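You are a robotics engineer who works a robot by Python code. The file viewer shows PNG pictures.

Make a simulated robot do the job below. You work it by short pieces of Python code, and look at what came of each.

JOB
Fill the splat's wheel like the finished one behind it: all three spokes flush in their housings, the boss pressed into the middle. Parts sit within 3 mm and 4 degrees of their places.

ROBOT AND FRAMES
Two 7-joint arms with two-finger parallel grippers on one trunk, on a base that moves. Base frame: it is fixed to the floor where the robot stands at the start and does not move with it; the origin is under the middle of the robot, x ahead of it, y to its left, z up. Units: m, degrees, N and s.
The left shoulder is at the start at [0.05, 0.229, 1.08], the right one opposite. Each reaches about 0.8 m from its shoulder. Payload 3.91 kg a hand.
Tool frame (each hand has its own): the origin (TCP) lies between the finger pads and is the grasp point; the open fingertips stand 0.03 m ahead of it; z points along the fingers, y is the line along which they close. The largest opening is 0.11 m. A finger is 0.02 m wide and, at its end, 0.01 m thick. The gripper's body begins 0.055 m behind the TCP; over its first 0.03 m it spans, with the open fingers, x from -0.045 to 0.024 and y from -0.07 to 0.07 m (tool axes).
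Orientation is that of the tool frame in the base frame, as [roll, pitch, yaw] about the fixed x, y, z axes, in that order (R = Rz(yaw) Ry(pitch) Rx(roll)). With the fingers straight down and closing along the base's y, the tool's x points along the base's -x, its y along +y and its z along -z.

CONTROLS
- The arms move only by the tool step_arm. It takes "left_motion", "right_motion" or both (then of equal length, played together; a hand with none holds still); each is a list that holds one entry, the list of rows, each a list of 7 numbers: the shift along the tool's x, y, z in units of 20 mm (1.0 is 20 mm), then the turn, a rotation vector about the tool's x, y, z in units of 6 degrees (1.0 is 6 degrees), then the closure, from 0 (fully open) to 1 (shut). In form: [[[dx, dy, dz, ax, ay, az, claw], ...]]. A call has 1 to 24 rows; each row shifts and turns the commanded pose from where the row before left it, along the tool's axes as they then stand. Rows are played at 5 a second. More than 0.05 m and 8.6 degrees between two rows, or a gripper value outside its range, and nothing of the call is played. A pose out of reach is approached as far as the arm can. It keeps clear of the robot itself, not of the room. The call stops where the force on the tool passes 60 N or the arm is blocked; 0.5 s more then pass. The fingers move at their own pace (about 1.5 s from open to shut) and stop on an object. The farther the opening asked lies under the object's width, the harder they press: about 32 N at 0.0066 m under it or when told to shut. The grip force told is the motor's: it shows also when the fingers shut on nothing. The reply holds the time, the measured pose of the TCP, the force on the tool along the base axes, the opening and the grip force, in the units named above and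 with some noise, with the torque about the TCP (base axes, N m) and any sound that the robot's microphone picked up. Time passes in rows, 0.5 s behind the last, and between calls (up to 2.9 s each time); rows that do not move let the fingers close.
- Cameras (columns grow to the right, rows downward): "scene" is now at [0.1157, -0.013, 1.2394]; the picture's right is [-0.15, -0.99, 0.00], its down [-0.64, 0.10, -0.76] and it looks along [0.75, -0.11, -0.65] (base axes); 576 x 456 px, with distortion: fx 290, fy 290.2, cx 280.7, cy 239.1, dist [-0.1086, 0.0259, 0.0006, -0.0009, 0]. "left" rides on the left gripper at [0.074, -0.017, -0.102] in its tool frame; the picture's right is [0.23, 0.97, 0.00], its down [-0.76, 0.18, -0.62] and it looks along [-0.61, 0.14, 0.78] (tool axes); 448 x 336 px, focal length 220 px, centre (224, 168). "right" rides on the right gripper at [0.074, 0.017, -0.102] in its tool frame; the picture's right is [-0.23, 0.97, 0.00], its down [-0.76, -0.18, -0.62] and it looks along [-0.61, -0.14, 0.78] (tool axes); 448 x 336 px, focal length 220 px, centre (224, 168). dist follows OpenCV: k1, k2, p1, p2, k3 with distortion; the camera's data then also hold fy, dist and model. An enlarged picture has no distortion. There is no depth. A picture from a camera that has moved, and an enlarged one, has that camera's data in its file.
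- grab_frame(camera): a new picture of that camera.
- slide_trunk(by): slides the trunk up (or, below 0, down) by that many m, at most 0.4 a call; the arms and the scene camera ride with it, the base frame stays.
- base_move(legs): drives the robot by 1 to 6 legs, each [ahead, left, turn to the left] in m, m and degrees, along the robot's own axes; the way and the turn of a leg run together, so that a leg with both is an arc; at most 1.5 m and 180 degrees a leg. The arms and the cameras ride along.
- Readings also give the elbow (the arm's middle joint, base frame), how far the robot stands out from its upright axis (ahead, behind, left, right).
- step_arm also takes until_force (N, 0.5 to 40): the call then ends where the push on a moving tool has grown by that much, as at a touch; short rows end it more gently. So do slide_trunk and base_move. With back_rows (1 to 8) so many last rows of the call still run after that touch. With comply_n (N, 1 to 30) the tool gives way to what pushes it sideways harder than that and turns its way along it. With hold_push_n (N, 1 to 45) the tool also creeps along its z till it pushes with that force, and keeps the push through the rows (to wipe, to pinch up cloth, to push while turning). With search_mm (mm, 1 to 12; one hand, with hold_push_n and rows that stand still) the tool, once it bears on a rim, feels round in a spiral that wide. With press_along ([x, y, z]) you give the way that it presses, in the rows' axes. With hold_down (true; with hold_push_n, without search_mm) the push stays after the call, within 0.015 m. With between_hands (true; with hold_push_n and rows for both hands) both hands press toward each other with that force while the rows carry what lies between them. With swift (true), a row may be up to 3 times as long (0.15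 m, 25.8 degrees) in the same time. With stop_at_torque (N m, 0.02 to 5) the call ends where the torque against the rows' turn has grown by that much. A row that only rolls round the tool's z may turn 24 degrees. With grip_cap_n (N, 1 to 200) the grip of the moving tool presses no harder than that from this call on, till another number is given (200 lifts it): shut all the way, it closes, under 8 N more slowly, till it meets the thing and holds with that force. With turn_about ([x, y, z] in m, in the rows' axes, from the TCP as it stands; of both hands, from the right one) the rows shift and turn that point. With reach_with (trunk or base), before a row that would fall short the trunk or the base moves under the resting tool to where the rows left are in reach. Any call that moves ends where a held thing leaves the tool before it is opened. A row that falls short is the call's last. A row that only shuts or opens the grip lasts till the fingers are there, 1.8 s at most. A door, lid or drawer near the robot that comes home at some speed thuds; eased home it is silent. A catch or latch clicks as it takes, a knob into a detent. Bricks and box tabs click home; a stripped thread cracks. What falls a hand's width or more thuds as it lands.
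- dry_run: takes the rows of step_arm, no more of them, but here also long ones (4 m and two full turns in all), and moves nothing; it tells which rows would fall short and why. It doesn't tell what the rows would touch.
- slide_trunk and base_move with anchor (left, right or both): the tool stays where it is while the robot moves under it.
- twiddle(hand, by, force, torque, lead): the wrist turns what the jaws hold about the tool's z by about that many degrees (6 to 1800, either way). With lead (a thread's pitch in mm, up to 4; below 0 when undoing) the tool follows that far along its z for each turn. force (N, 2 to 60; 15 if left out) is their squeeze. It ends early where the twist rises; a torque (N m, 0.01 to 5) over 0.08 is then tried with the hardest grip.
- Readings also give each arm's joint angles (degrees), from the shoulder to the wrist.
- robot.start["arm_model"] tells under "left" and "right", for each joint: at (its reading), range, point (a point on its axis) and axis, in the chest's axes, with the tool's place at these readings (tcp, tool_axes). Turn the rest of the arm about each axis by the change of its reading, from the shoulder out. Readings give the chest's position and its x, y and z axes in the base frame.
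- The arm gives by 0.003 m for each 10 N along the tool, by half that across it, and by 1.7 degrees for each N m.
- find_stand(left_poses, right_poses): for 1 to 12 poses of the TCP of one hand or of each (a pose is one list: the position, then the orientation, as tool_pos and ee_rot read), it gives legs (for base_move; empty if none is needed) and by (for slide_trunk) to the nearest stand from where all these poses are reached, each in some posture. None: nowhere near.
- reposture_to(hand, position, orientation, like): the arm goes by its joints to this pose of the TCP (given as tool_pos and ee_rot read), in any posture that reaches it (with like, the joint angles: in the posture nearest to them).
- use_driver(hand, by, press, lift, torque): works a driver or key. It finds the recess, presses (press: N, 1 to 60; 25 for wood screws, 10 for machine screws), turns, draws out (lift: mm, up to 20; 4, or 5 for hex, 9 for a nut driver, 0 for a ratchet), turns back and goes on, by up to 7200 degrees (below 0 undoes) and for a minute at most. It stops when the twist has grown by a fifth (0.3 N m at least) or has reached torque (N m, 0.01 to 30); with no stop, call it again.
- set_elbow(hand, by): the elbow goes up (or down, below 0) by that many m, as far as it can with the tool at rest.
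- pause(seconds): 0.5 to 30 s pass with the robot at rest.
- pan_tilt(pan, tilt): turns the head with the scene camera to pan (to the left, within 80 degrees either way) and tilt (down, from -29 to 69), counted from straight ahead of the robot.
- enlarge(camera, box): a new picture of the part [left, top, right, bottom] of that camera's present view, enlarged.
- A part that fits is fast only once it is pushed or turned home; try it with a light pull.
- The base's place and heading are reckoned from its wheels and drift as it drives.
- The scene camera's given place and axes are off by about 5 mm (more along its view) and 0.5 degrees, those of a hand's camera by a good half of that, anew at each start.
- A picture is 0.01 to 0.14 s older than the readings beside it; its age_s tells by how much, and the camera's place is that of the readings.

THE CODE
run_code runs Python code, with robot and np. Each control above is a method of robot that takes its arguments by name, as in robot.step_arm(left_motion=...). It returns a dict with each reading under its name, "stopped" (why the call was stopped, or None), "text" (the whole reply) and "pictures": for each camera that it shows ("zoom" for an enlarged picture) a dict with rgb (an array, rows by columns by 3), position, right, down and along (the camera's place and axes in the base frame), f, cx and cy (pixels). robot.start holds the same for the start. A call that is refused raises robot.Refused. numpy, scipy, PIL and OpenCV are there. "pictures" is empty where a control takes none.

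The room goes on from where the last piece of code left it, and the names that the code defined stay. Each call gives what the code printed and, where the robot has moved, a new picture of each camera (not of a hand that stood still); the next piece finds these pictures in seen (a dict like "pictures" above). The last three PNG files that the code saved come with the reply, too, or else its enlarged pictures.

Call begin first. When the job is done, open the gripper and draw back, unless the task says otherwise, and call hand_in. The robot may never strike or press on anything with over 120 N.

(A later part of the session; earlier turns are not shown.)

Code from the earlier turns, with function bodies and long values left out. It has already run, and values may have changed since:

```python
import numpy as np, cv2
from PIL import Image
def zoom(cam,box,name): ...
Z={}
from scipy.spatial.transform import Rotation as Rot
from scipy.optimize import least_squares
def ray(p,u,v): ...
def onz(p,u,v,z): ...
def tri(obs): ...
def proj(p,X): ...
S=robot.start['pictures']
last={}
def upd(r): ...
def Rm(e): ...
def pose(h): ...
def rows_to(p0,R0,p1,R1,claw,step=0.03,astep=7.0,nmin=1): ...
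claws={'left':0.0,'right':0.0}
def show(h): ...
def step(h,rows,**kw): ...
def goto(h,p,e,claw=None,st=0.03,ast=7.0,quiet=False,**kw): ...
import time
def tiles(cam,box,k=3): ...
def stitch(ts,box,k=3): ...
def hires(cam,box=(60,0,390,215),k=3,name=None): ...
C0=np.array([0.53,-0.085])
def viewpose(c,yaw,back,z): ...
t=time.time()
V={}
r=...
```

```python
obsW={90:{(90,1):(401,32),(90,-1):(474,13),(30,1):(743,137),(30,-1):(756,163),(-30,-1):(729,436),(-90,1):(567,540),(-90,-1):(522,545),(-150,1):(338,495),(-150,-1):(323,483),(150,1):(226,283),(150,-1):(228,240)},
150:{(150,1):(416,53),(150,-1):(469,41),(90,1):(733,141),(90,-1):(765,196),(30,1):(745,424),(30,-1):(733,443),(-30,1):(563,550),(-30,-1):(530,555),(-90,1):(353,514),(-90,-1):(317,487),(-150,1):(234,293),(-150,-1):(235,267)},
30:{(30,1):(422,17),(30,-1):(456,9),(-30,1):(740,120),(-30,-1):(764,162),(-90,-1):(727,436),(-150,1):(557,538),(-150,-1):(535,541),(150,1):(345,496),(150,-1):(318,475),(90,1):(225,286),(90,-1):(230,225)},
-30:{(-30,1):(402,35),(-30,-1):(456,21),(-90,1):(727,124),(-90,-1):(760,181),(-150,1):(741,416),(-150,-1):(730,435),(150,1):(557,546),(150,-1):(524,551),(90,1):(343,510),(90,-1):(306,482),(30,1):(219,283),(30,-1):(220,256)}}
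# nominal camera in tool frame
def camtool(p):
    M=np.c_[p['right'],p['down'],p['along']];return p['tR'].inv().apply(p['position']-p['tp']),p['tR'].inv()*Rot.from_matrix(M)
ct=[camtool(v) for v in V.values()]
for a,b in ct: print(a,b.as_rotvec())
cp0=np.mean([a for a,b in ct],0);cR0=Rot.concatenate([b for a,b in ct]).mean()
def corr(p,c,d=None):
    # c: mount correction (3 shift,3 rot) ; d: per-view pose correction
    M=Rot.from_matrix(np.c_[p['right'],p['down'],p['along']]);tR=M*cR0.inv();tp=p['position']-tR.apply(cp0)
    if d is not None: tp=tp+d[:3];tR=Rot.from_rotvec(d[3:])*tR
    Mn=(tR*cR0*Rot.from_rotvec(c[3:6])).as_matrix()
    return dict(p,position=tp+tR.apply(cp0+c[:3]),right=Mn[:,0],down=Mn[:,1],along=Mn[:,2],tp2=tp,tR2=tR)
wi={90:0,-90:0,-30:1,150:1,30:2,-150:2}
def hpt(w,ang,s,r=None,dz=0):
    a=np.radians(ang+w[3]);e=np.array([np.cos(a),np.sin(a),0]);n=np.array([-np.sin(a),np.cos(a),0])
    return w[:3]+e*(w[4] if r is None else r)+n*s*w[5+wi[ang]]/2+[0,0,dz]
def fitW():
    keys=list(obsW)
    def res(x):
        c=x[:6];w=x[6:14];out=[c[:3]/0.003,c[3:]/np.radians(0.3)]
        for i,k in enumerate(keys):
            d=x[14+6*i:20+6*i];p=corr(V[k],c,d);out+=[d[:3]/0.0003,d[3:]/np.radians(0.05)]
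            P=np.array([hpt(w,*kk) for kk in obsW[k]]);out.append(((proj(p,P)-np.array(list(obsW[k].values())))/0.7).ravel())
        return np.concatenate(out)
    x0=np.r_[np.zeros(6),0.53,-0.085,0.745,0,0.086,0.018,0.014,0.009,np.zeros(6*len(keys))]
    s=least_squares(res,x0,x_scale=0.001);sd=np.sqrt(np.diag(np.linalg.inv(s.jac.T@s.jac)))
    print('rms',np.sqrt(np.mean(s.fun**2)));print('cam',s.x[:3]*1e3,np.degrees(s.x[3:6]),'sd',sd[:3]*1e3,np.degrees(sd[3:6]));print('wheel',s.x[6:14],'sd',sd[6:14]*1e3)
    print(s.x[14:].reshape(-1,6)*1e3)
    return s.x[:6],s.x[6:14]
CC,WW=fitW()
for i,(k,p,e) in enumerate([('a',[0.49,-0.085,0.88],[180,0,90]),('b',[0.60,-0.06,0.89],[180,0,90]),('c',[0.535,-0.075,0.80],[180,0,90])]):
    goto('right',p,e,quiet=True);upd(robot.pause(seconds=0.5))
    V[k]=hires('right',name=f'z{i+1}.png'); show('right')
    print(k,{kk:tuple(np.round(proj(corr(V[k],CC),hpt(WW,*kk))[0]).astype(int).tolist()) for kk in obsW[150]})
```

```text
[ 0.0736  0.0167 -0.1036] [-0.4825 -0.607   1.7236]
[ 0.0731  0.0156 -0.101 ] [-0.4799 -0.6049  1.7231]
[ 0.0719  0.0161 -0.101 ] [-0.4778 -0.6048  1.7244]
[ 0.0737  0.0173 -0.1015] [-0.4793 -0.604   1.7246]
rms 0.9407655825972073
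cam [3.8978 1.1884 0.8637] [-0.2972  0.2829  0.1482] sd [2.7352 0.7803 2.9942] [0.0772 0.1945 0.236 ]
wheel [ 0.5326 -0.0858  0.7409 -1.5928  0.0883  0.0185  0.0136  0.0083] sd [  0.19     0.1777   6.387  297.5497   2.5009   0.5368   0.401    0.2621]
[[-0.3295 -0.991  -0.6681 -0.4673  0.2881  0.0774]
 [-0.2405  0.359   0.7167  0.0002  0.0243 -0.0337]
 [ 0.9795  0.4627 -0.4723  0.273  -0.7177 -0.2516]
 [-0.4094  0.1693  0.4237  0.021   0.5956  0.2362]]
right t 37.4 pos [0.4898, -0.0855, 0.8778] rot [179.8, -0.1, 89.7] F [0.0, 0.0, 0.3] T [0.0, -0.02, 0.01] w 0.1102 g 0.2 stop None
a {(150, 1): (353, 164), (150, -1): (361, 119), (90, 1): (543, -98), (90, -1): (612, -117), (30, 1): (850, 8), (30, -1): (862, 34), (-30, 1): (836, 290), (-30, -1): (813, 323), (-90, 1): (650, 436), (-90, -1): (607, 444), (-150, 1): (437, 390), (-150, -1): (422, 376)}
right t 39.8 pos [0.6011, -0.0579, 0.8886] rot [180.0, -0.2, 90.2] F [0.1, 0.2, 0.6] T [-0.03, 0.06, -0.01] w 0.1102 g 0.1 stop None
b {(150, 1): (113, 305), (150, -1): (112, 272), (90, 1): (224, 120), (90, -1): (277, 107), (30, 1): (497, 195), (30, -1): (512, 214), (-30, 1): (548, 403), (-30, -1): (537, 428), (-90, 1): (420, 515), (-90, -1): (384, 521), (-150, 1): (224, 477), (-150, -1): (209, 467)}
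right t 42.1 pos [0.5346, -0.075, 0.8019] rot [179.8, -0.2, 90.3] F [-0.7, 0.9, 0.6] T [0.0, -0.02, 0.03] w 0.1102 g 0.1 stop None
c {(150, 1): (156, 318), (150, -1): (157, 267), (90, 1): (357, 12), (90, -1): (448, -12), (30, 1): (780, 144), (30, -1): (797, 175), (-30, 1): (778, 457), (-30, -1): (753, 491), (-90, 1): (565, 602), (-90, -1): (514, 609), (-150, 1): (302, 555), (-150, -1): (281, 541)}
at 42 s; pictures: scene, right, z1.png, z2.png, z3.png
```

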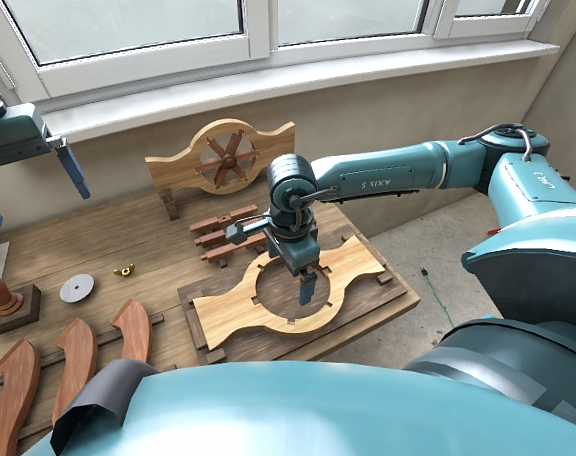

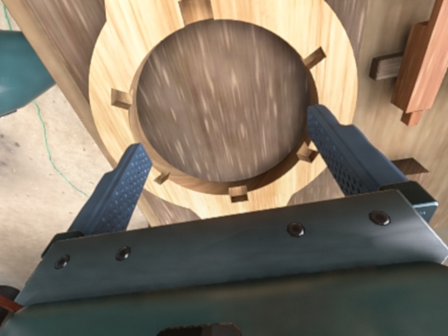

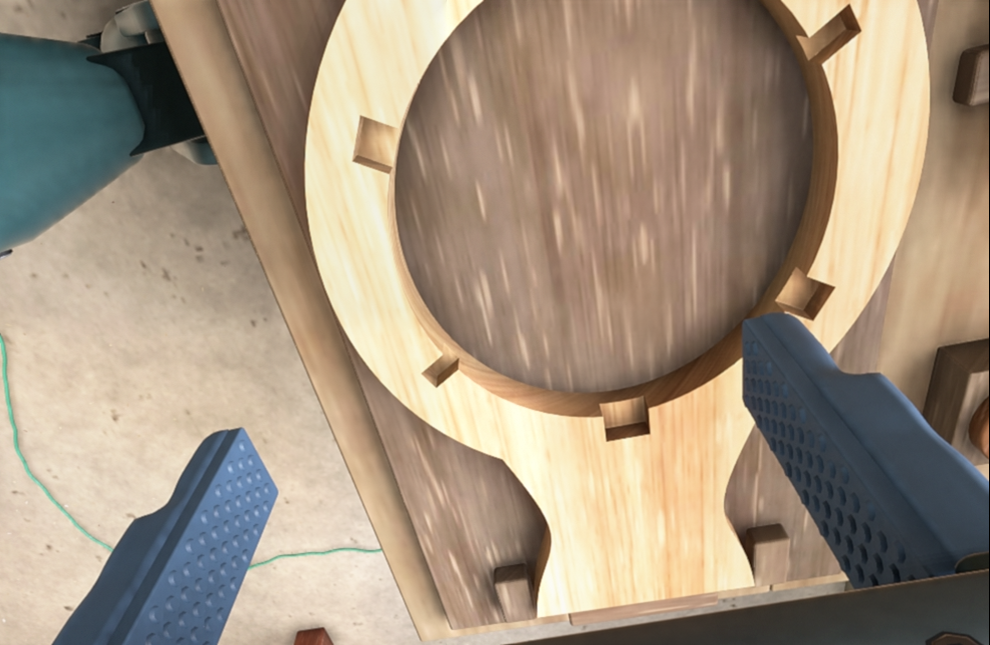

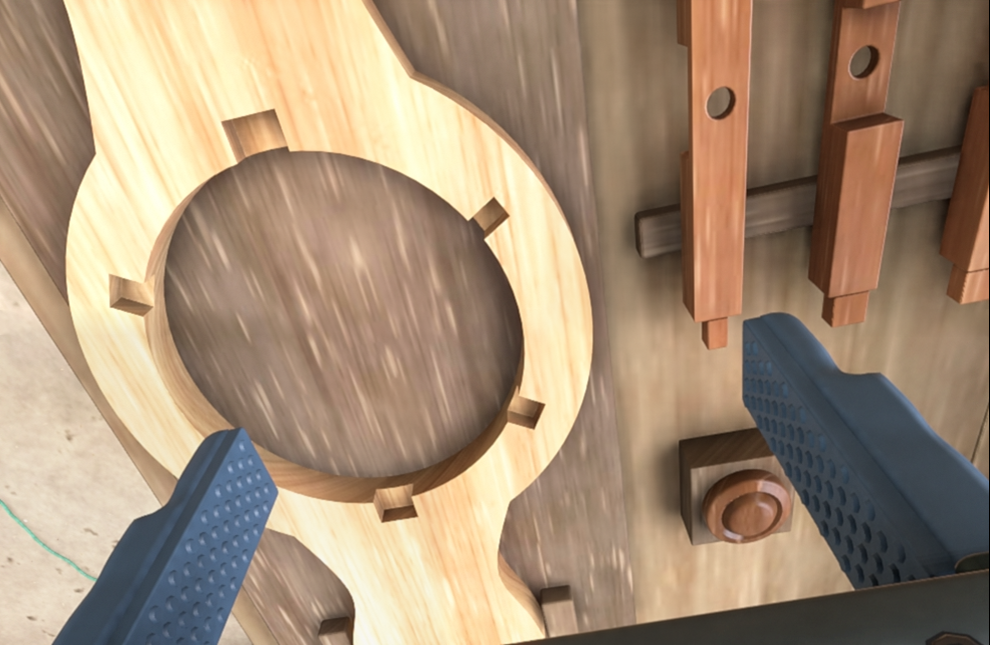

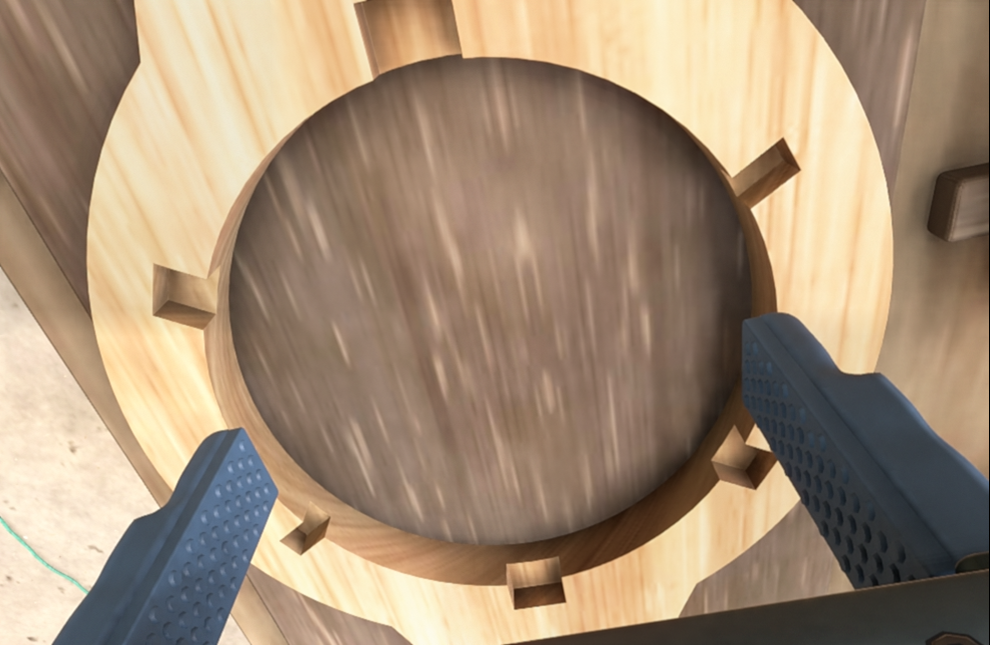

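```python
obsW['a']={(150,1):(352,161),(150,-1):(360,115),(30,1):(850,4),(30,-1):(861,31),(-30,1):(835,287),(-90,1):(650,434),(-90,-1):(606,441),(-150,1):(436,387),(-150,-1):(421,373)}
obsW['b']={(150,1):(110,307),(150,-1):(109,274),(90,1):(222,122),(90,-1):(274,109),(30,1):(494,197),(30,-1):(509,216),(-30,1):(546,404),(-30,-1):(534,429),(-90,1):(417,516),(-90,-1):(381,522)}
obsW['c']={(150,1):(152,316),(150,-1):(154,263),(90,1):(354,3),(30,1):(783,137),(30,-1):(801,169),(-30,-1):(755,490),(-90,1):(566,602),(-90,-1):(513,610),(-150,1):(301,555),(-150,-1):(280,541)}
CC,WW=fitW()
for i in range(10):
    r=upd(robot.pause(seconds=0.7));p=robot.grab_frame(camera='right')['pictures']['right']
    g=cv2.cvtColor(p['rgb'],cv2.COLOR_RGB2GRAY).astype('f4')[10:170,140:300]
    if i==0:g0=g
    sh=cv2.phaseCorrelate(g0,g)[0]
    print(last['clock'],last['right_tool_pos'],last['right_ee_rot'],p['position'],p['along'],last['chest position'],np.round(sh,2))
```

```text
rms 0.8857545728066691
cam [2.086  1.1303 0.4146] [-0.2735  0.1519  0.3959] sd [0.3959 0.4018 2.9849] [0.0576 0.1235 0.1485]
wheel [ 0.5325 -0.0856  0.7447 -1.869   0.0869  0.0183  0.0134  0.0083] sd [  0.1597   0.1596   3.0429 184.1064   0.2806   0.1112   0.099    0.0896]
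[[-0.4105 -0.6983 -0.5236 -0.304   0.4521  0.1043]
 [-0.4029  0.6041  0.8758  0.0297  0.1146  0.0528]
 [ 1.0883  0.6617 -0.3265  0.4647 -0.6525 -0.2149]
 [-0.3843  0.2032  0.6137  0.1891  0.5755  0.2987]
 [ 0.4069 -0.095   0.0729 -0.1757 -0.3826  0.4094]
 [ 0.0677  0.1734 -0.3098  0.2688 -0.3526 -0.0458]
 [-0.3652 -0.8491 -0.4025 -0.3005  0.1731 -0.7158]]
42.8 [0.5345, -0.075, 0.8019] [179.8, -0.2, 90.3] [ 0.5511 -0.0016  0.9043] [-0.1391 -0.6043 -0.7845] [0.1668, 0.1219, 1.0737] [0. 0.]
43.5 [0.5345, -0.075, 0.8019] [179.8, -0.2, 90.3] [ 0.5511 -0.0016  0.9043] [-0.1392 -0.6043 -0.7845] [0.1668, 0.1219, 1.0737] [-0.03 -0.05]
44.2 [0.5345, -0.075, 0.8019] [179.8, -0.2, 90.3] [ 0.5511 -0.0016  0.9043] [-0.1392 -0.6043 -0.7845] [0.1668, 0.1219, 1.0737] [-0.02 -0.08]
44.9 [0.5345, -0.075, 0.8019] [179.8, -0.2, 90.3] [ 0.5511 -0.0016  0.9043] [-0.1392 -0.6043 -0.7845] [0.1668, 0.1219, 1.0737] [-0.01 -0.02]
45.6 [0.5345, -0.075, 0.8019] [179.8, -0.2, 90.3] [ 0.5511 -0.0016  0.9043] [-0.1392 -0.6043 -0.7845] [0.1668, 0.1219, 1.0737] [-0.02 -0.05]
46.3 [0.5345, -0.075, 0.8019] [179.8, -0.2, 90.3] [ 0.5511 -0.0016  0.9043] [-0.1392 -0.6043 -0.7845] [0.1668, 0.1219, 1.0737] [-0.03 -0.01]
47.0 [0.5345, -0.075, 0.8019] [179.8, -0.2, 90.3] [ 0.5511 -0.0016  0.9043] [-0.1392 -0.6043 -0.7845] [0.1668, 0.1219, 1.0737] [-0.02 -0.01]
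47.7 [0.5345, -0.075, 0.8019] [179.8, -0.2, 90.3] [ 0.5511 -0.0016  0.9043] [-0.1392 -0.6043 -0.7845] [0.1668, 0.1219, 1.0737] [-0.01 -0.05]
48.4 [0.5345, -0.075, 0.8019] [179.8, -0.2, 90.3] [ 0.5511 -0.0016  0.9043] [-0.1392 -0.6043 -0.7845] [0.1668, 0.1219, 1.0737] [ 0.   -0.05]
49.1 [0.5345, -0.075, 0.8019] [179.8, -0.2, 90.3] [ 0.5511 -0.0016  0.9043] [-0.1392 -0.6043 -0.7845] [0.1668, 0.1219, 1.0737] [-0.02 -0.06]
at 49 s; pictures: scene
```

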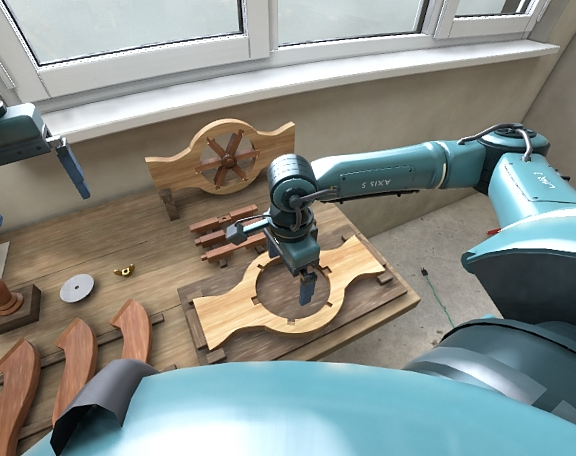

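```python
for k,p in V.items():
    q=corr(p,np.zeros(6));print(k,(p['tp']-q['tp2'])*1e3,(p['tR']*q['tR2'].inv()).as_rotvec()*1e3)
def corr_cam(p,c,d=None):
    M=Rot.from_matrix(np.c_[p['right'],p['down'],p['along']]);tR=M*cR0.inv();tp=p['position']-tR.apply(cp0)
    if d is not None: tp=tp+d[:3];tR=Rot.from_rotvec(d[3:])*tR
    Mn=(tR*cR0*Rot.from_rotvec(c[3:6])).as_matrix()
    return dict(p,position=tp+tR.apply(cp0+c[:3]),right=Mn[:,0],down=Mn[:,1],along=Mn[:,2],tp2=tp,tR2=tR)
def corr_tool(p,c,d=None):
    tR=p['tR'];tp=p['tp']
    if d is not None: tp=tp+d[:3];tR=Rot.from_rotvec(d[3:])*tR
    Mn=(tR*cR0*Rot.from_rotvec(c[3:6])).as_matrix()
    return dict(p,position=tp+tR.apply(cp0+c[:3]),right=Mn[:,0],down=Mn[:,1],along=Mn[:,2],tp2=tp,tR2=tR)
corr=corr_tool
print(cp0)
CC2,WW2=fitW()
```

```text
90 [-0.2755 -0.2181 -2.0139] [2.8292 0.2378 0.0088]
150 [0.4457 0.6577 0.7834] [ 0.0496 -0.1724 -0.8518]
30 [1.0919 0.1697 0.8418] [-1.4496  1.0764  0.5375]
-30 [-0.1893  1.1841  0.3905] [1.0525 0.601  0.2876]
a [ 0.0712 -0.6639  0.1068] [-2.0313 -0.0375 -1.093 ]
b [-0.6065 -0.9677 -0.3621] [-1.569  -0.3918 -0.1816]
c [-0.3658 -0.8852 -0.1536] [-2.754  -2.5569  1.2203]
[ 0.0731  0.0164 -0.1018]
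rms 0.9015101985623049
cam [2.165  1.6781 0.6806] [-0.2178  0.0183  0.4813] sd [0.3958 0.4014 2.9899] [0.0576 0.1237 0.1488]
wheel [ 0.5327 -0.0854  0.7448 -2.0161  0.0867  0.0183  0.0134  0.0082] sd [  0.1597   0.1596   3.0519 184.4437   0.2808   0.111    0.0988   0.0894]
[[-0.1071 -1.1025  1.0748 -1.4959  0.272   0.0589]
 [-0.2043 -0.1959  0.2969 -0.5082  0.143   0.4344]
 [-0.1011  0.7383 -0.9891  0.6296 -0.0206 -0.5258]
 [-0.2816 -0.3006  0.2646 -0.3911  0.5289  0.0923]
 [ 0.4808  0.4725 -0.1115  0.5161 -0.3562  1.0048]
 [ 0.4107  0.5718 -0.2876  0.7103 -0.6943 -0.0466]
 [-0.1974 -0.1837 -0.248   0.168   0.2284 -1.1976]]
at 49 s; pictures: none, as the robot has not moved
```

```python
print('model feet',onz(Z['spokes'],8,83,0.705),onz(Z['spokes'],60,80,0.705),onz(S['scene'],323,210,0.705))
goto('right',[0.535,-0.075,0.85],[180,0,90],quiet=True)
for i,(k,p,e) in enumerate([('r1',[0.67,-0.01,0.85],[180,0,90]),('r2',[0.745,-0.01,0.85],[180,0,90]),('r3',[0.70,-0.03,0.85],[180,0,150])]):
    goto('right',p,e,quiet=True);upd(robot.pause(seconds=0.7))
    V[k]=hires('right',name=f'z{i+1}.png'); show('right');print(last['right_joint angles'],last['chest position'])
```

```text
model feet [0.8702 0.0875 0.705 ] [0.869  0.0641 0.705 ] [ 0.8557 -0.2624  0.705 ]
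right t 52.8 pos [0.6692, -0.011, 0.8512] rot [-179.8, -0.1, 89.7] F [0.2, -0.8, 0.6] T [-0.01, -0.03, -0.01] w 0.1102 g 0.2 stop None
[81.6, 31.1, -84.0, 88.4, -97.0, 91.5, -33.0] [0.1668, 0.1219, 1.0737]
right t 55.0 pos [0.7449, -0.0111, 0.8498] rot [-179.8, 0.0, 90.2] F [1.0, -0.4, 0.0] T [-0.03, 0.0, 0.03] w 0.1102 g 0.0 stop None
[83.1, 20.6, -84.0, 63.5, -97.1, 90.4, -47.8] [0.1668, 0.1219, 1.0737]
right t 58.3 pos [0.6999, -0.0268, 0.8491] rot [179.8, 0.4, 150.0] F [-0.2, 0.9, 0.5] T [-0.05, -0.01, 0.01] w 0.1102 g 0.0 stop None
[83.1, 30.1, -85.6, 80.8, -96.3, 89.7, -99.6] [0.1668, 0.1219, 1.0737]
at 58 s; pictures: scene, right, z1.png, z2.png, z3.png
```

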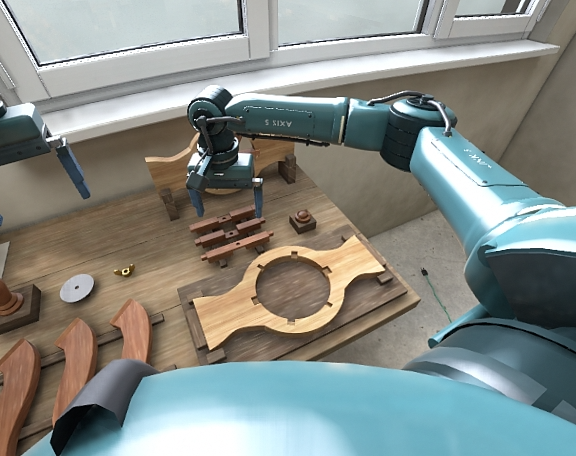

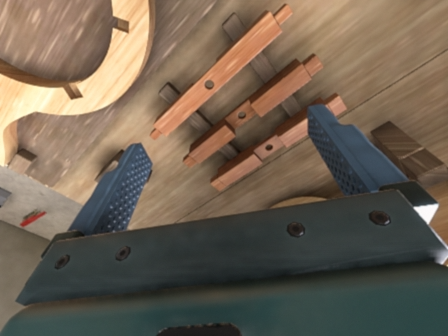

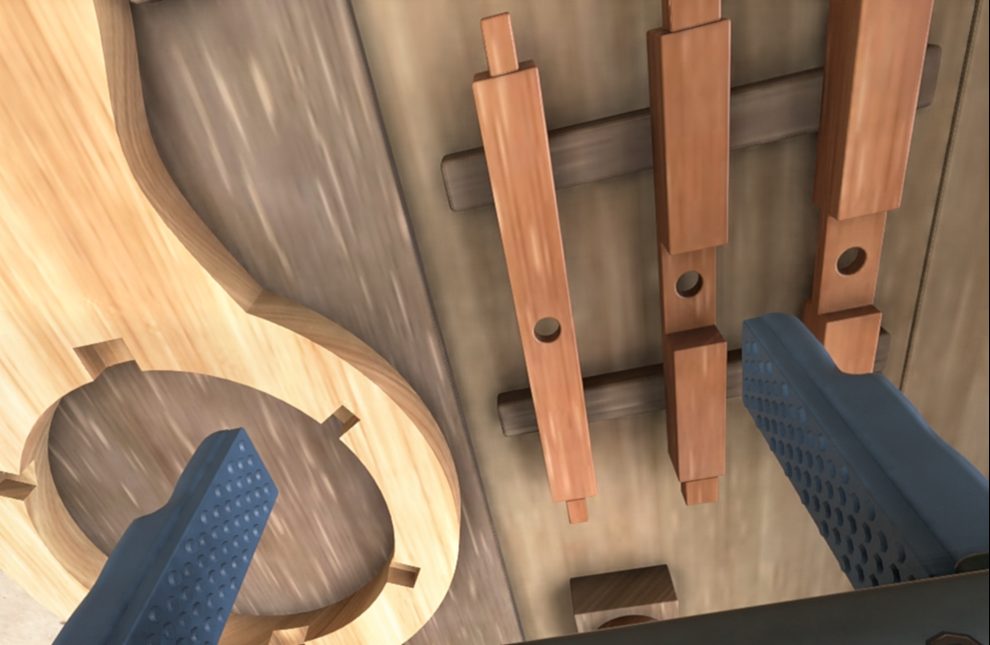

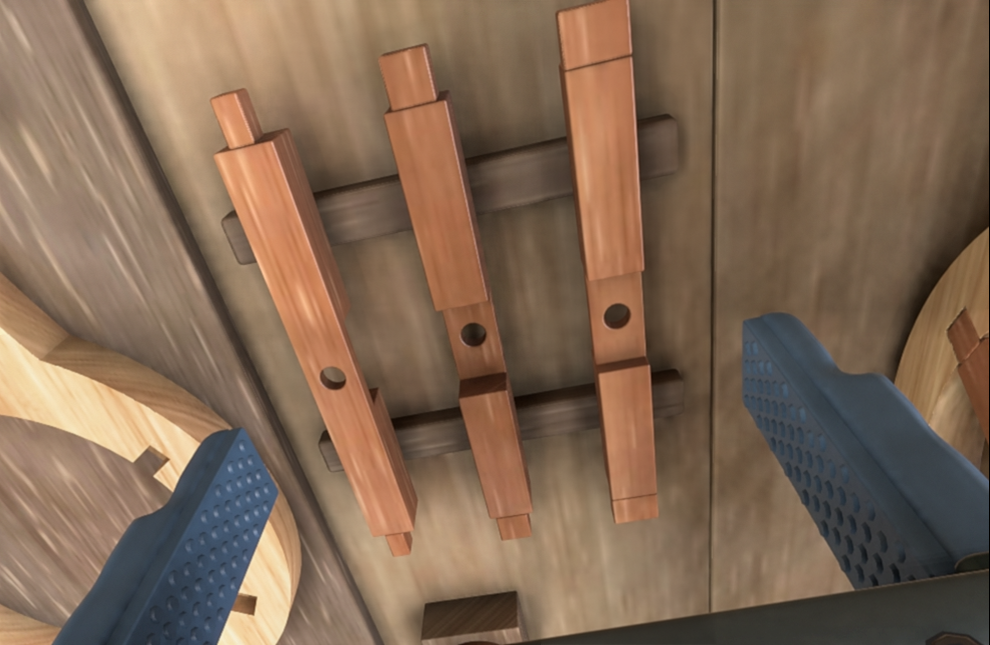

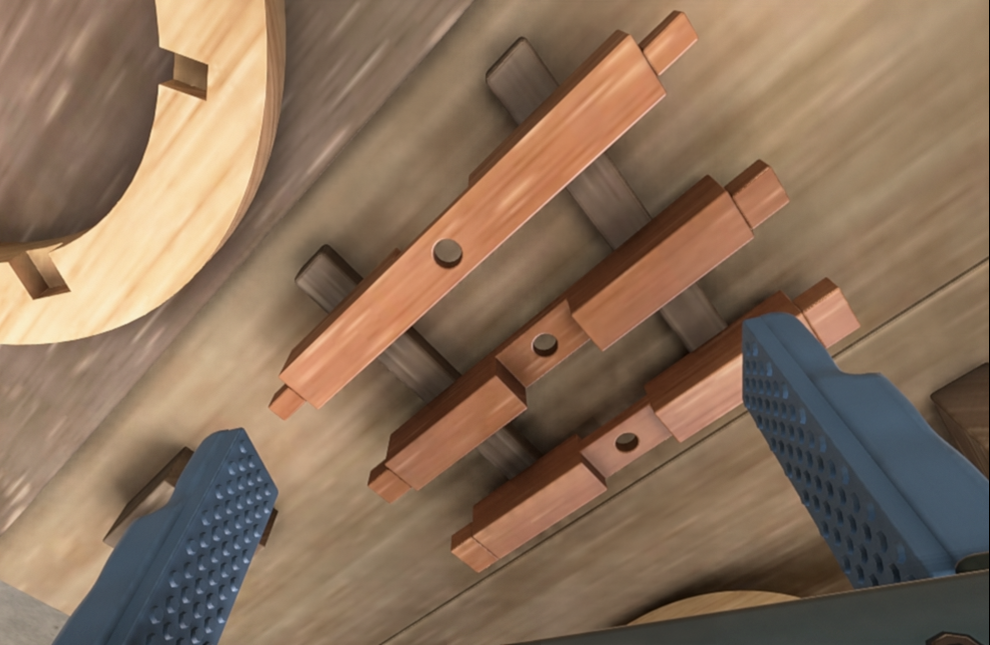

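```python
obsS={'N':{'r1':{'t+':[(480,18),(509,12)],'s+':[(473,83),(539,67)],'s-':[(553,500),(596,495)],'t-':[(570,523),(588,521)],'h':[(547,330)]},
 'r2':{'t+':[(210,97),(238,91)],'s+':[(214,154),(273,140)],'s-':[(372,536),(413,531)],'t-':[(393,556),(410,554)],'h':[(333,378)]},
 'r3':{'t+':[(684,13),(698,38)],'s+':[(630,34),(666,93)],'s-':[(280,377),(318,409)],'t-':[(269,406),(284,419)],'h':[(447,253)]}},
'M':{'r1':{'s+':[(661,35),(730,19)],'n+':[(669,253),(727,243)],'n-':[(674,349),(726,340)],'s-':[(680,481),(725,476)],'t-':[(688,505),(718,501)],'h':[(689,284)]},
 'r2':{'t+':[(380,55),(427,44)],'s+':[(385,113),(446,99)],'n+':[(437,310),(487,302)],'n-':[(460,398),(507,390)],'s-':[(486,519),(530,513)],'t-':[(501,540),(531,537)],'h':[(473,335)]},
 'r3':{'t+':[(769,166),(790,202)],'s+':[(724,190),(753,238)],'n+':[(572,314),(604,350)],'s-':[(386,463),(417,490)],'t-':[(368,484),(390,502)],'h':[(545,345)]}},
'F':{'r1':{'n+':[(837,220),(901,208)],'n-':[(828,320),(881,311)],'h':[(851,261)]},
 'r2':{'s+':[(562,70),(633,56)],'n+':[(589,279),(644,269)],'n-':[(598,372),(650,364)],'s-':[(612,499),(657,493)],'t-':[(616,523),(658,518)],'h':[(617,316)]},
 'r3':{'h':[(627,442)],'t+':[(838,286),(860,326)],'n+':[(650,404),(680,442)],'t-':[(451,550),(478,572)]}}}
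corr=corr_cam
SI={'N':0,'M':1,'F':2}
def slocal(g,s,k):
    # g: Lt,Ls,Ln,W,tw(3),hole depth(3)
    i=SI[s]
    if k=='h': return np.array([[0,0,-g[7+i]]])
    L={'t':g[0],'s':g[1],'n':g[2]}[k[0]]*(1 if k[1]=='+' else -1);w=g[4+i] if k[0]=='t' else g[3]
    return np.array([[L,w/2,0],[L,-w/2,0]])
def res(x):
    g=x[:10];out=[[g[7]/0.0001]];z=x[10]
    for j,k in enumerate(['r1','r2','r3']):
        d=x[20+6*j:26+6*j];out+=[d[:3]/0.0005,d[3:]/np.radians(0.05)];p=corr(V[k],CC,d)
        for s in 'NMF':
            q=x[11+3*SI[s]:14+3*SI[s]]
            for kk,uv in obsS[s][k].items():
                P=Rot.from_euler('z',q[2],degrees=True).apply(slocal(g,s,kk))+[q[0],q[1],z]
                out.append((proj(p,P)-np.array(uv)).ravel())
    return np.concatenate(out)
x0=np.r_[.086,.07,.016,.018,.007,.012,.017,0,.016,.008,.745,.68,-.03,90,.72,-.03,90,.765,-.03,90,np.zeros(18)]
s=least_squares(res,x0,x_scale=0.001,loss='soft_l1')
print(np.sqrt(np.mean(s.fun**2)),np.abs(s.fun).max());G=s.x[:10];ZS=s.x[10];SP={k:s.x[11+3*i:14+3*i] for k,i in SI.items()}
print(G*1e3,ZS,SP,s.x[20:].reshape(-1,6)*1e3)
c=lambda k:corr(V[k],CC)
print('rail top',tri([(c('r1'),444,156),(c('r2'),221,218)]),tri([(c('r1'),938,44),(c('r2'),668,115)]))
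print('table line',tri([(c('r2'),715,100),(c('r1'),965,95)]))
print('board floor ring', tri([(c('b'),680,441),(c('r1'),570,578),(c('r2'),424,604)]))
```

```text
1.0982794261446558 7.471224652563933
[85.8924 73.0483 16.4075 17.3975  7.2636 12.5344 17.4236 -0.0084 13.5899  6.4741] 0.7462945940770774 {'N': array([ 0.684 , -0.0285, 88.0308]), 'M': array([ 0.7337, -0.0301, 88.0111]), 'F': array([ 0.7834, -0.0316, 88.1688])} [[-0.4636  1.168   0.1097  0.2706  0.2056 -0.1224]
 [ 0.0864 -0.4543 -0.4006  0.3548 -0.0987  0.5109]
 [ 0.2962 -0.1274  0.2254 -0.0128  0.0834 -0.2547]]
rail top (array([0.6642, 0.026 , 0.7307]), [0.0002, 0.0002]) (array([0.8055, 0.0214, 0.7309]), [0.0013, 0.0013])
table line (array([0.8175, 0.0141, 0.7296]), [0.0092, 0.0092])
board floor ring (array([ 0.6697, -0.1782,  0.7156]), [0.0011, 0.0006, 0.0011])
at 58 s; pictures: none, as the robot has not moved
```

```python
p=c('c')
def totool(p):
    R=p['tR2'].inv();return dict(p,position=R.apply(p['position']-p['tp2']),right=R.apply(p['right']),down=R.apply(p['down']),along=R.apply(p['along']))
pt=totool(p)
for (u,v),y in [((243,429),-0.0551),((278,490),-0.0551),((744,321),0.0551),((743,402),0.0551)]:
    o,d=ray(pt,u,v);print(o+d*(y-o[1])/d[1])
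goto('right',[0.535,0.03,0.83],[180,0,88],claw=1.0)
goto('right',[0.535,0.03,0.790],[180,0,88],claw=1.0)
upd(robot.pause(seconds=0.7));show('right')
V['shut']=hires('right',name='z1.png')
r=step('right',[[0,0,0.1,0,0,0,1.0]]*12,until_force=3);show('right');print(r['text'][:0],r['stopped'])
upd(robot.pause(seconds=0.7));show('right')
```

```text
[ 0.0096 -0.0551  0.0257]
[-0.0086 -0.0551  0.026 ]
[0.0095 0.0551 0.0253]
[-0.0101  0.0551  0.0259]
right t 60.5 pos [0.5338, 0.0293, 0.832] rot [-179.8, -0.1, 87.8] F [0.4, 0.0, 0.5] T [-0.01, -0.02, -0.01] w 0.0003 g 23.6 stop None
right t 61.3 pos [0.5357, 0.0298, 0.7897] rot [179.9, 0.1, 87.9] F [0.8, 0.5, 0.4] T [-0.01, 0.01, 0.03] w 0.0003 g 23.8 stop None
right t 62.0 pos [0.5357, 0.0298, 0.7899] rot [179.9, 0.0, 87.9] F [0.2, -0.1, -0.8] T [0.01, 0.0, 0.0] w 0.0003 g 23.1 stop None
right t 65.1 pos [0.5363, 0.0306, 0.7725] rot [179.9, 0.1, 87.9] F [0.0, 0.0, 1.2] T [-0.03, -0.01, 0.02] w 0.0003 g 23.6 stop stopped in row 11 (right hand): the force on the tool changed by as much as was asked; the commanded pose now lies on the row's line, as far along as the tool got
 stopped in row 11 (right hand): the force on the tool changed by as much as was asked; the commanded pose now lies on the row's line, as far along as the tool got
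right t 65.8 pos [0.5363, 0.0306, 0.7725] rot [179.9, 0.0, 87.9] F [0.0, -0.2, -0.8] T [-0.01, 0.01, 0.0] w 0.0003 g 23.4 stop None
at 66 s; pictures: scene, right, z1.png
```

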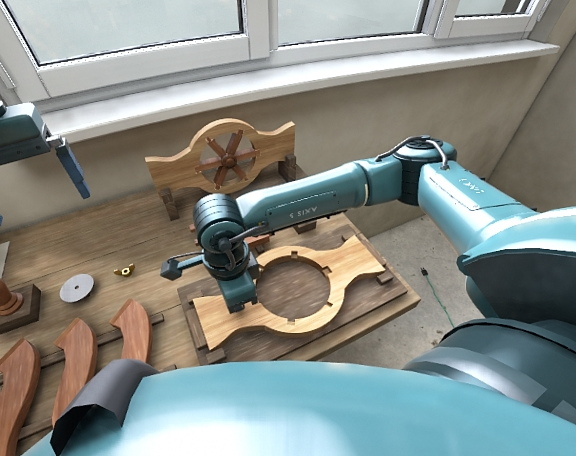

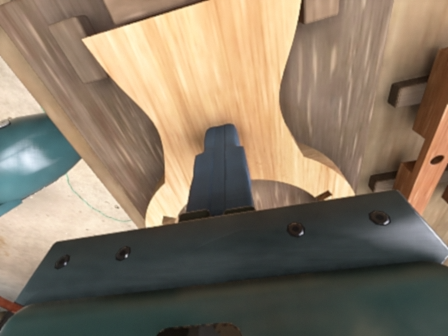

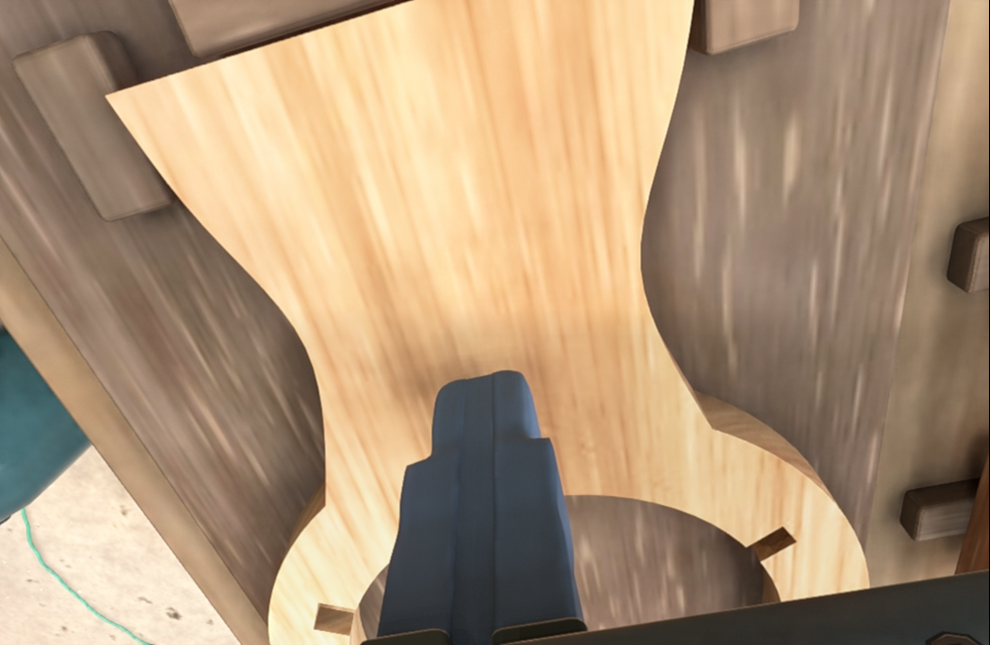

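```python
r=step('right',[[0,0,0.05,0,0,0,1.0]]+[[0,0,0,0,0,0,1.0]]*4);show('right')
def fine(h,p,e,n=2,tol=0.0003,**kw):
    R1=e if isinstance(e,Rot) else Rm(e)
    for i in range(n):
        p0,R0=pose(h)
        if np.linalg.norm(p0-p)<tol and np.degrees((R0.inv()*R1).magnitude())<0.12: break
        rows=rows_to(p0,R0,p,R1,claws[h],0.01,3)+[[0,0,0,0,0,0,claws[h]]]*2
        step(h,rows,**kw)
    show(h)
def cl(w): return float(1-w/0.1102)
goto('right',[0.536,0.03,0.81],[180,0,88])
UG=0.042
def grip_xy(s,u=UG):
    q=SP[s];a=np.radians(q[2]);return np.array([q[0]+u*np.cos(a),q[1]+u*np.sin(a)])
g=grip_xy('M');print(g)
goto('right',[*g,0.81],[180,0,88.0],claw=cl(0.036))
goto('right',[*g,0.785],[180,0,88.0],st=0.01)
fine('right',np.array([*g,0.785]),[180,0,88.0])
V['M0']=hires('right',name='z1.png')
def spoke_edges(s):
    Lt,Ls,Ln,W=G[:4];tw=G[4+SI[s]];E=[]
    for sg in(1,-1):
        P=np.array([[Ls,W/2,0],[Ls,tw/2,0],[Lt,tw/2,0],[Lt,-tw/2,0],[Ls,-tw/2,0],[Ls,-W/2,0],[Ln,-W/2,0],[Ln,W/2,0],[Ls,W/2,0]])*[sg,1,1]
        E+=[(P[i],P[i+1]) for i in range(len(P)-1)]
    return E
def draw(p,segs,name,col=(0,255,0),im=None):
    im=p['rgb'].copy() if im is None else im
    for a,b in segs:
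        q=proj(p,np.array([a,b]));cv2.line(im,tuple((q[0]*16).astype(int).tolist()),tuple((q[1]*16).astype(int).tolist()),col,1,cv2.LINE_AA,4)
    if name: Image.fromarray(im).save(name)
    return im
def sworld(s):
    q=SP[s];R=Rot.from_euler('z',q[2],degrees=True);o=np.array([q[0],q[1],ZS]);return [(R.apply(a)+o,R.apply(b)+o) for a,b in spoke_edges(s)]
draw(c('M0'),sum([sworld(s) for s in 'NMF'],[]),'z1.png');
```

```text
right t 66.9 pos [0.5362, 0.0305, 0.7725] rot [179.9, 0.0, 87.9] F [0.5, 0.7, 3.0] T [0.0, -0.01, 0.0] w 0.0003 g 23.4 stop None
right t 67.7 pos [0.5352, 0.0291, 0.8083] rot [179.9, 0.0, 88.5] F [0.0, 0.6, 0.3] T [0.01, 0.0, 0.0] w 0.0003 g 23.6 stop None
[0.7352 0.0119]
right t 69.6 pos [0.7352, 0.009, 0.8112] rot [-179.7, 0.0, 88.0] F [-0.5, -0.2, 0.6] T [0.02, -0.01, 0.0] w 0.0359 g 0.1 stop None
right t 70.5 pos [0.7349, 0.0132, 0.7866] rot [-180.0, 0.1, 88.0] F [-0.4, 0.0, -0.3] T [-0.01, 0.02, -0.04] w 0.0359 g 0.1 stop None
right t 71.8 pos [0.7353, 0.0123, 0.7844] rot [-179.9, 0.1, 87.9] F [0.9, 0.1, 0.3] T [0.0, -0.01, 0.0] w 0.0359 g 0.1 stop None
at 72 s; pictures: scene, right, z1.png
```

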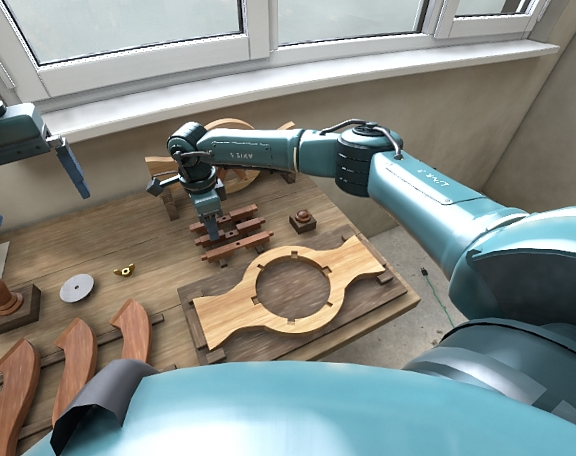

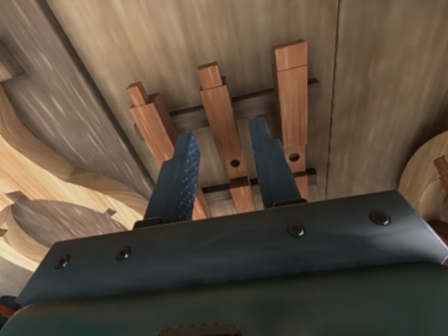

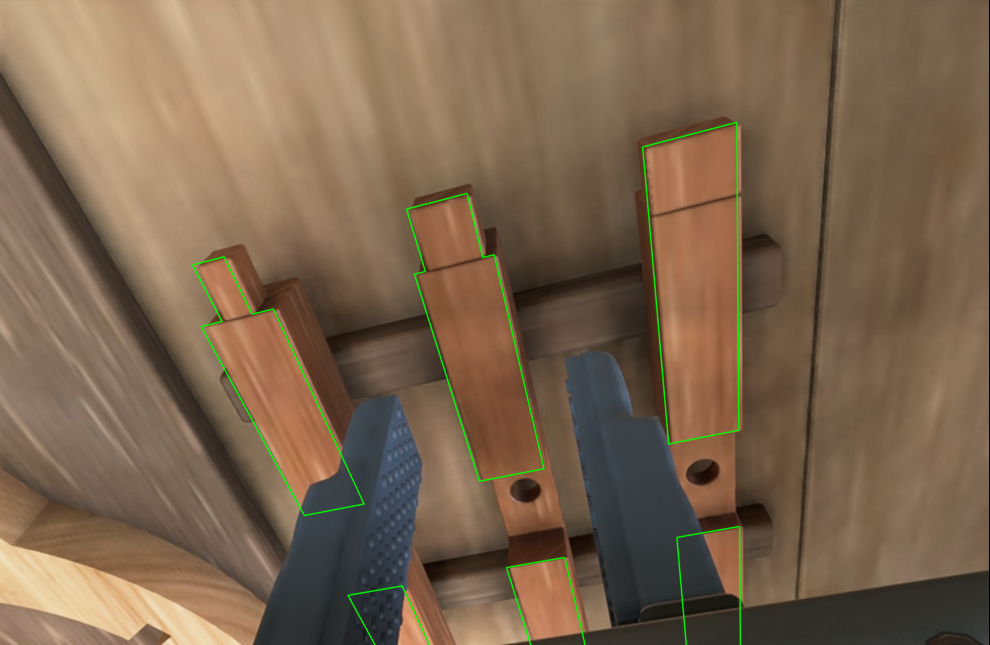

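```python
ZG=0.7605
goto('right',[*g,ZG],[180,0,88.0],st=0.005,until_force=5)
fine('right',np.array([*g,ZG]),[180,0,88.0])
step('right',[[0,0,0,0,0,0,cl(0.024)]]*3)
step('right',[[0,0,0,0,0,0,1.0]]*5);show('right')
V['M1']=hires('right',name='z1.png');show('right')
draw(c('M1'),sum([sworld(s) for s in 'NMF'],[]),'z1.png');
```

```text
right t 73.8 pos [0.7348, 0.0128, 0.7623] rot [-179.9, 0.1, 87.9] F [-0.9, -0.3, -0.6] T [0.0, 0.06, 0.01] w 0.0359 g 0.1 stop None
right t 75.3 pos [0.7352, 0.0112, 0.7598] rot [179.7, 0.0, 88.3] F [0.3, 0.6, -0.3] T [-0.03, 0.01, 0.0] w 0.0359 g 0.0 stop None
right t 77.6 pos [0.7352, 0.0112, 0.7599] rot [179.7, 0.0, 88.3] F [0.9, -0.8, -0.4] T [-0.02, -0.01, 0.02] w 0.0169 g 32.3 stop None
right t 78.1 pos [0.7352, 0.0112, 0.7599] rot [179.7, 0.0, 88.3] F [0.0, 0.5, 0.2] T [0.0, 0.01, -0.02] w 0.0169 g 32.1 stop None
at 78 s; pictures: scene, right, z1.png
```

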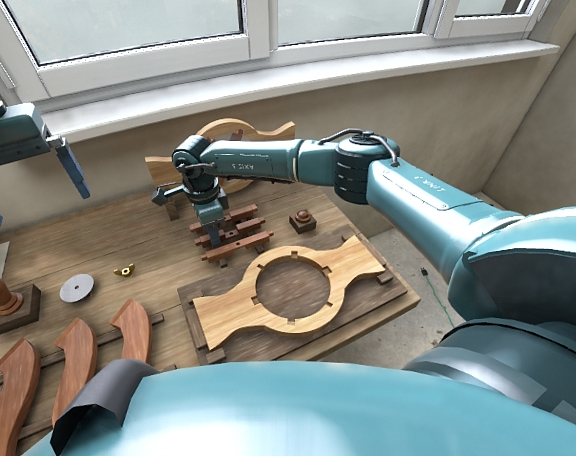

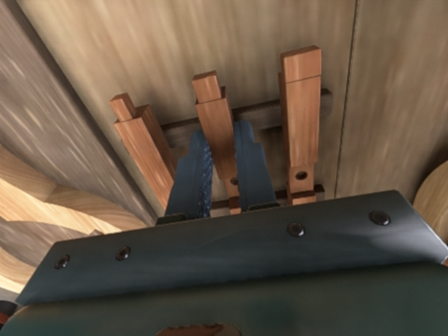

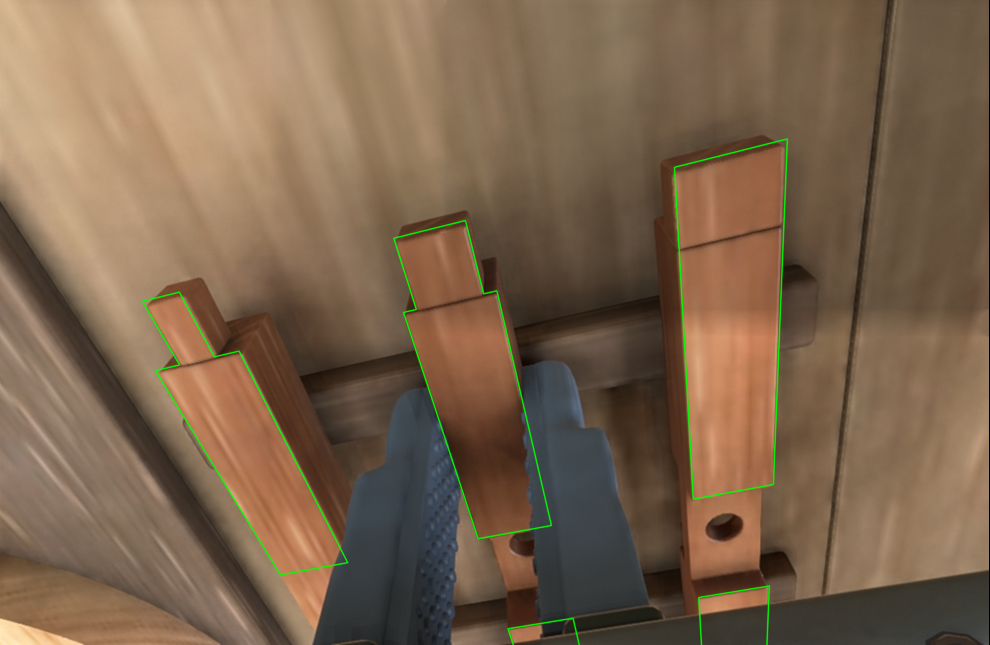

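```python
p0,R0=pose('right')
step('right',[[0,0,-0.15,0,0,0,1.0]]*4+[[0,0,-0.5,0,0,0,1.0]]*4+[[0,0,0,0,0,0,1.0]]*2);show('right')
V['M2']=hires('right',name='z1.png');show('right')
# spoke pose in tool frame from the rack view
p=c('M1');q=SP['M']
HR=p['tR2'].inv()*Rot.from_euler('z',q[2],degrees=True);Hp=p['tR2'].inv().apply(np.array([q[0],q[1],ZS])-p['tp2'])
print(Hp,HR.as_euler('xyz',degrees=True))
draw(totool(c('M2')),[(HR.apply(a)+Hp,HR.apply(b)+Hp) for a,b in spoke_edges('M')],'z1.png');
for k in (90,150,30,-30):
    p=c(k)
    print(k,[round(float(np.linalg.norm(onz(p,u,v,WW[2])[:2]-WW[:2])),4) for u,v in {90:[(520,73),(490,523),(175,260),(836,250)],150:[(520,96),(500,535),(183,270)],30:[(510,64),(480,519),(838,240)],-30:[(500,78),(490,529),(166,260)]}[k]])
```

```text
right t 80.2 pos [0.7343, 0.01, 0.8112] rot [179.7, -0.1, 88.3] F [0.2, 0.8, -0.2] T [0.04, 0.0, -0.01] w 0.0169 g 31.6 stop None
right t 80.7 pos [0.7343, 0.0102, 0.8108] rot [179.7, -0.1, 88.3] F [-0.1, -1.0, -1.0] T [0.05, 0.01, -0.01] w 0.0169 g 32.4 stop None
[-0.0413 -0.0003  0.0139] [-179.7473   -0.1044    0.3178]
90 [0.0758, 0.0746, 0.1019, 0.1028]
150 [0.0742, 0.0752, 0.1012]
30 [0.0735, 0.0764, 0.1019]
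-30 [0.0755, 0.0734, 0.1019]
at 81 s; pictures: scene, right, z1.png
```

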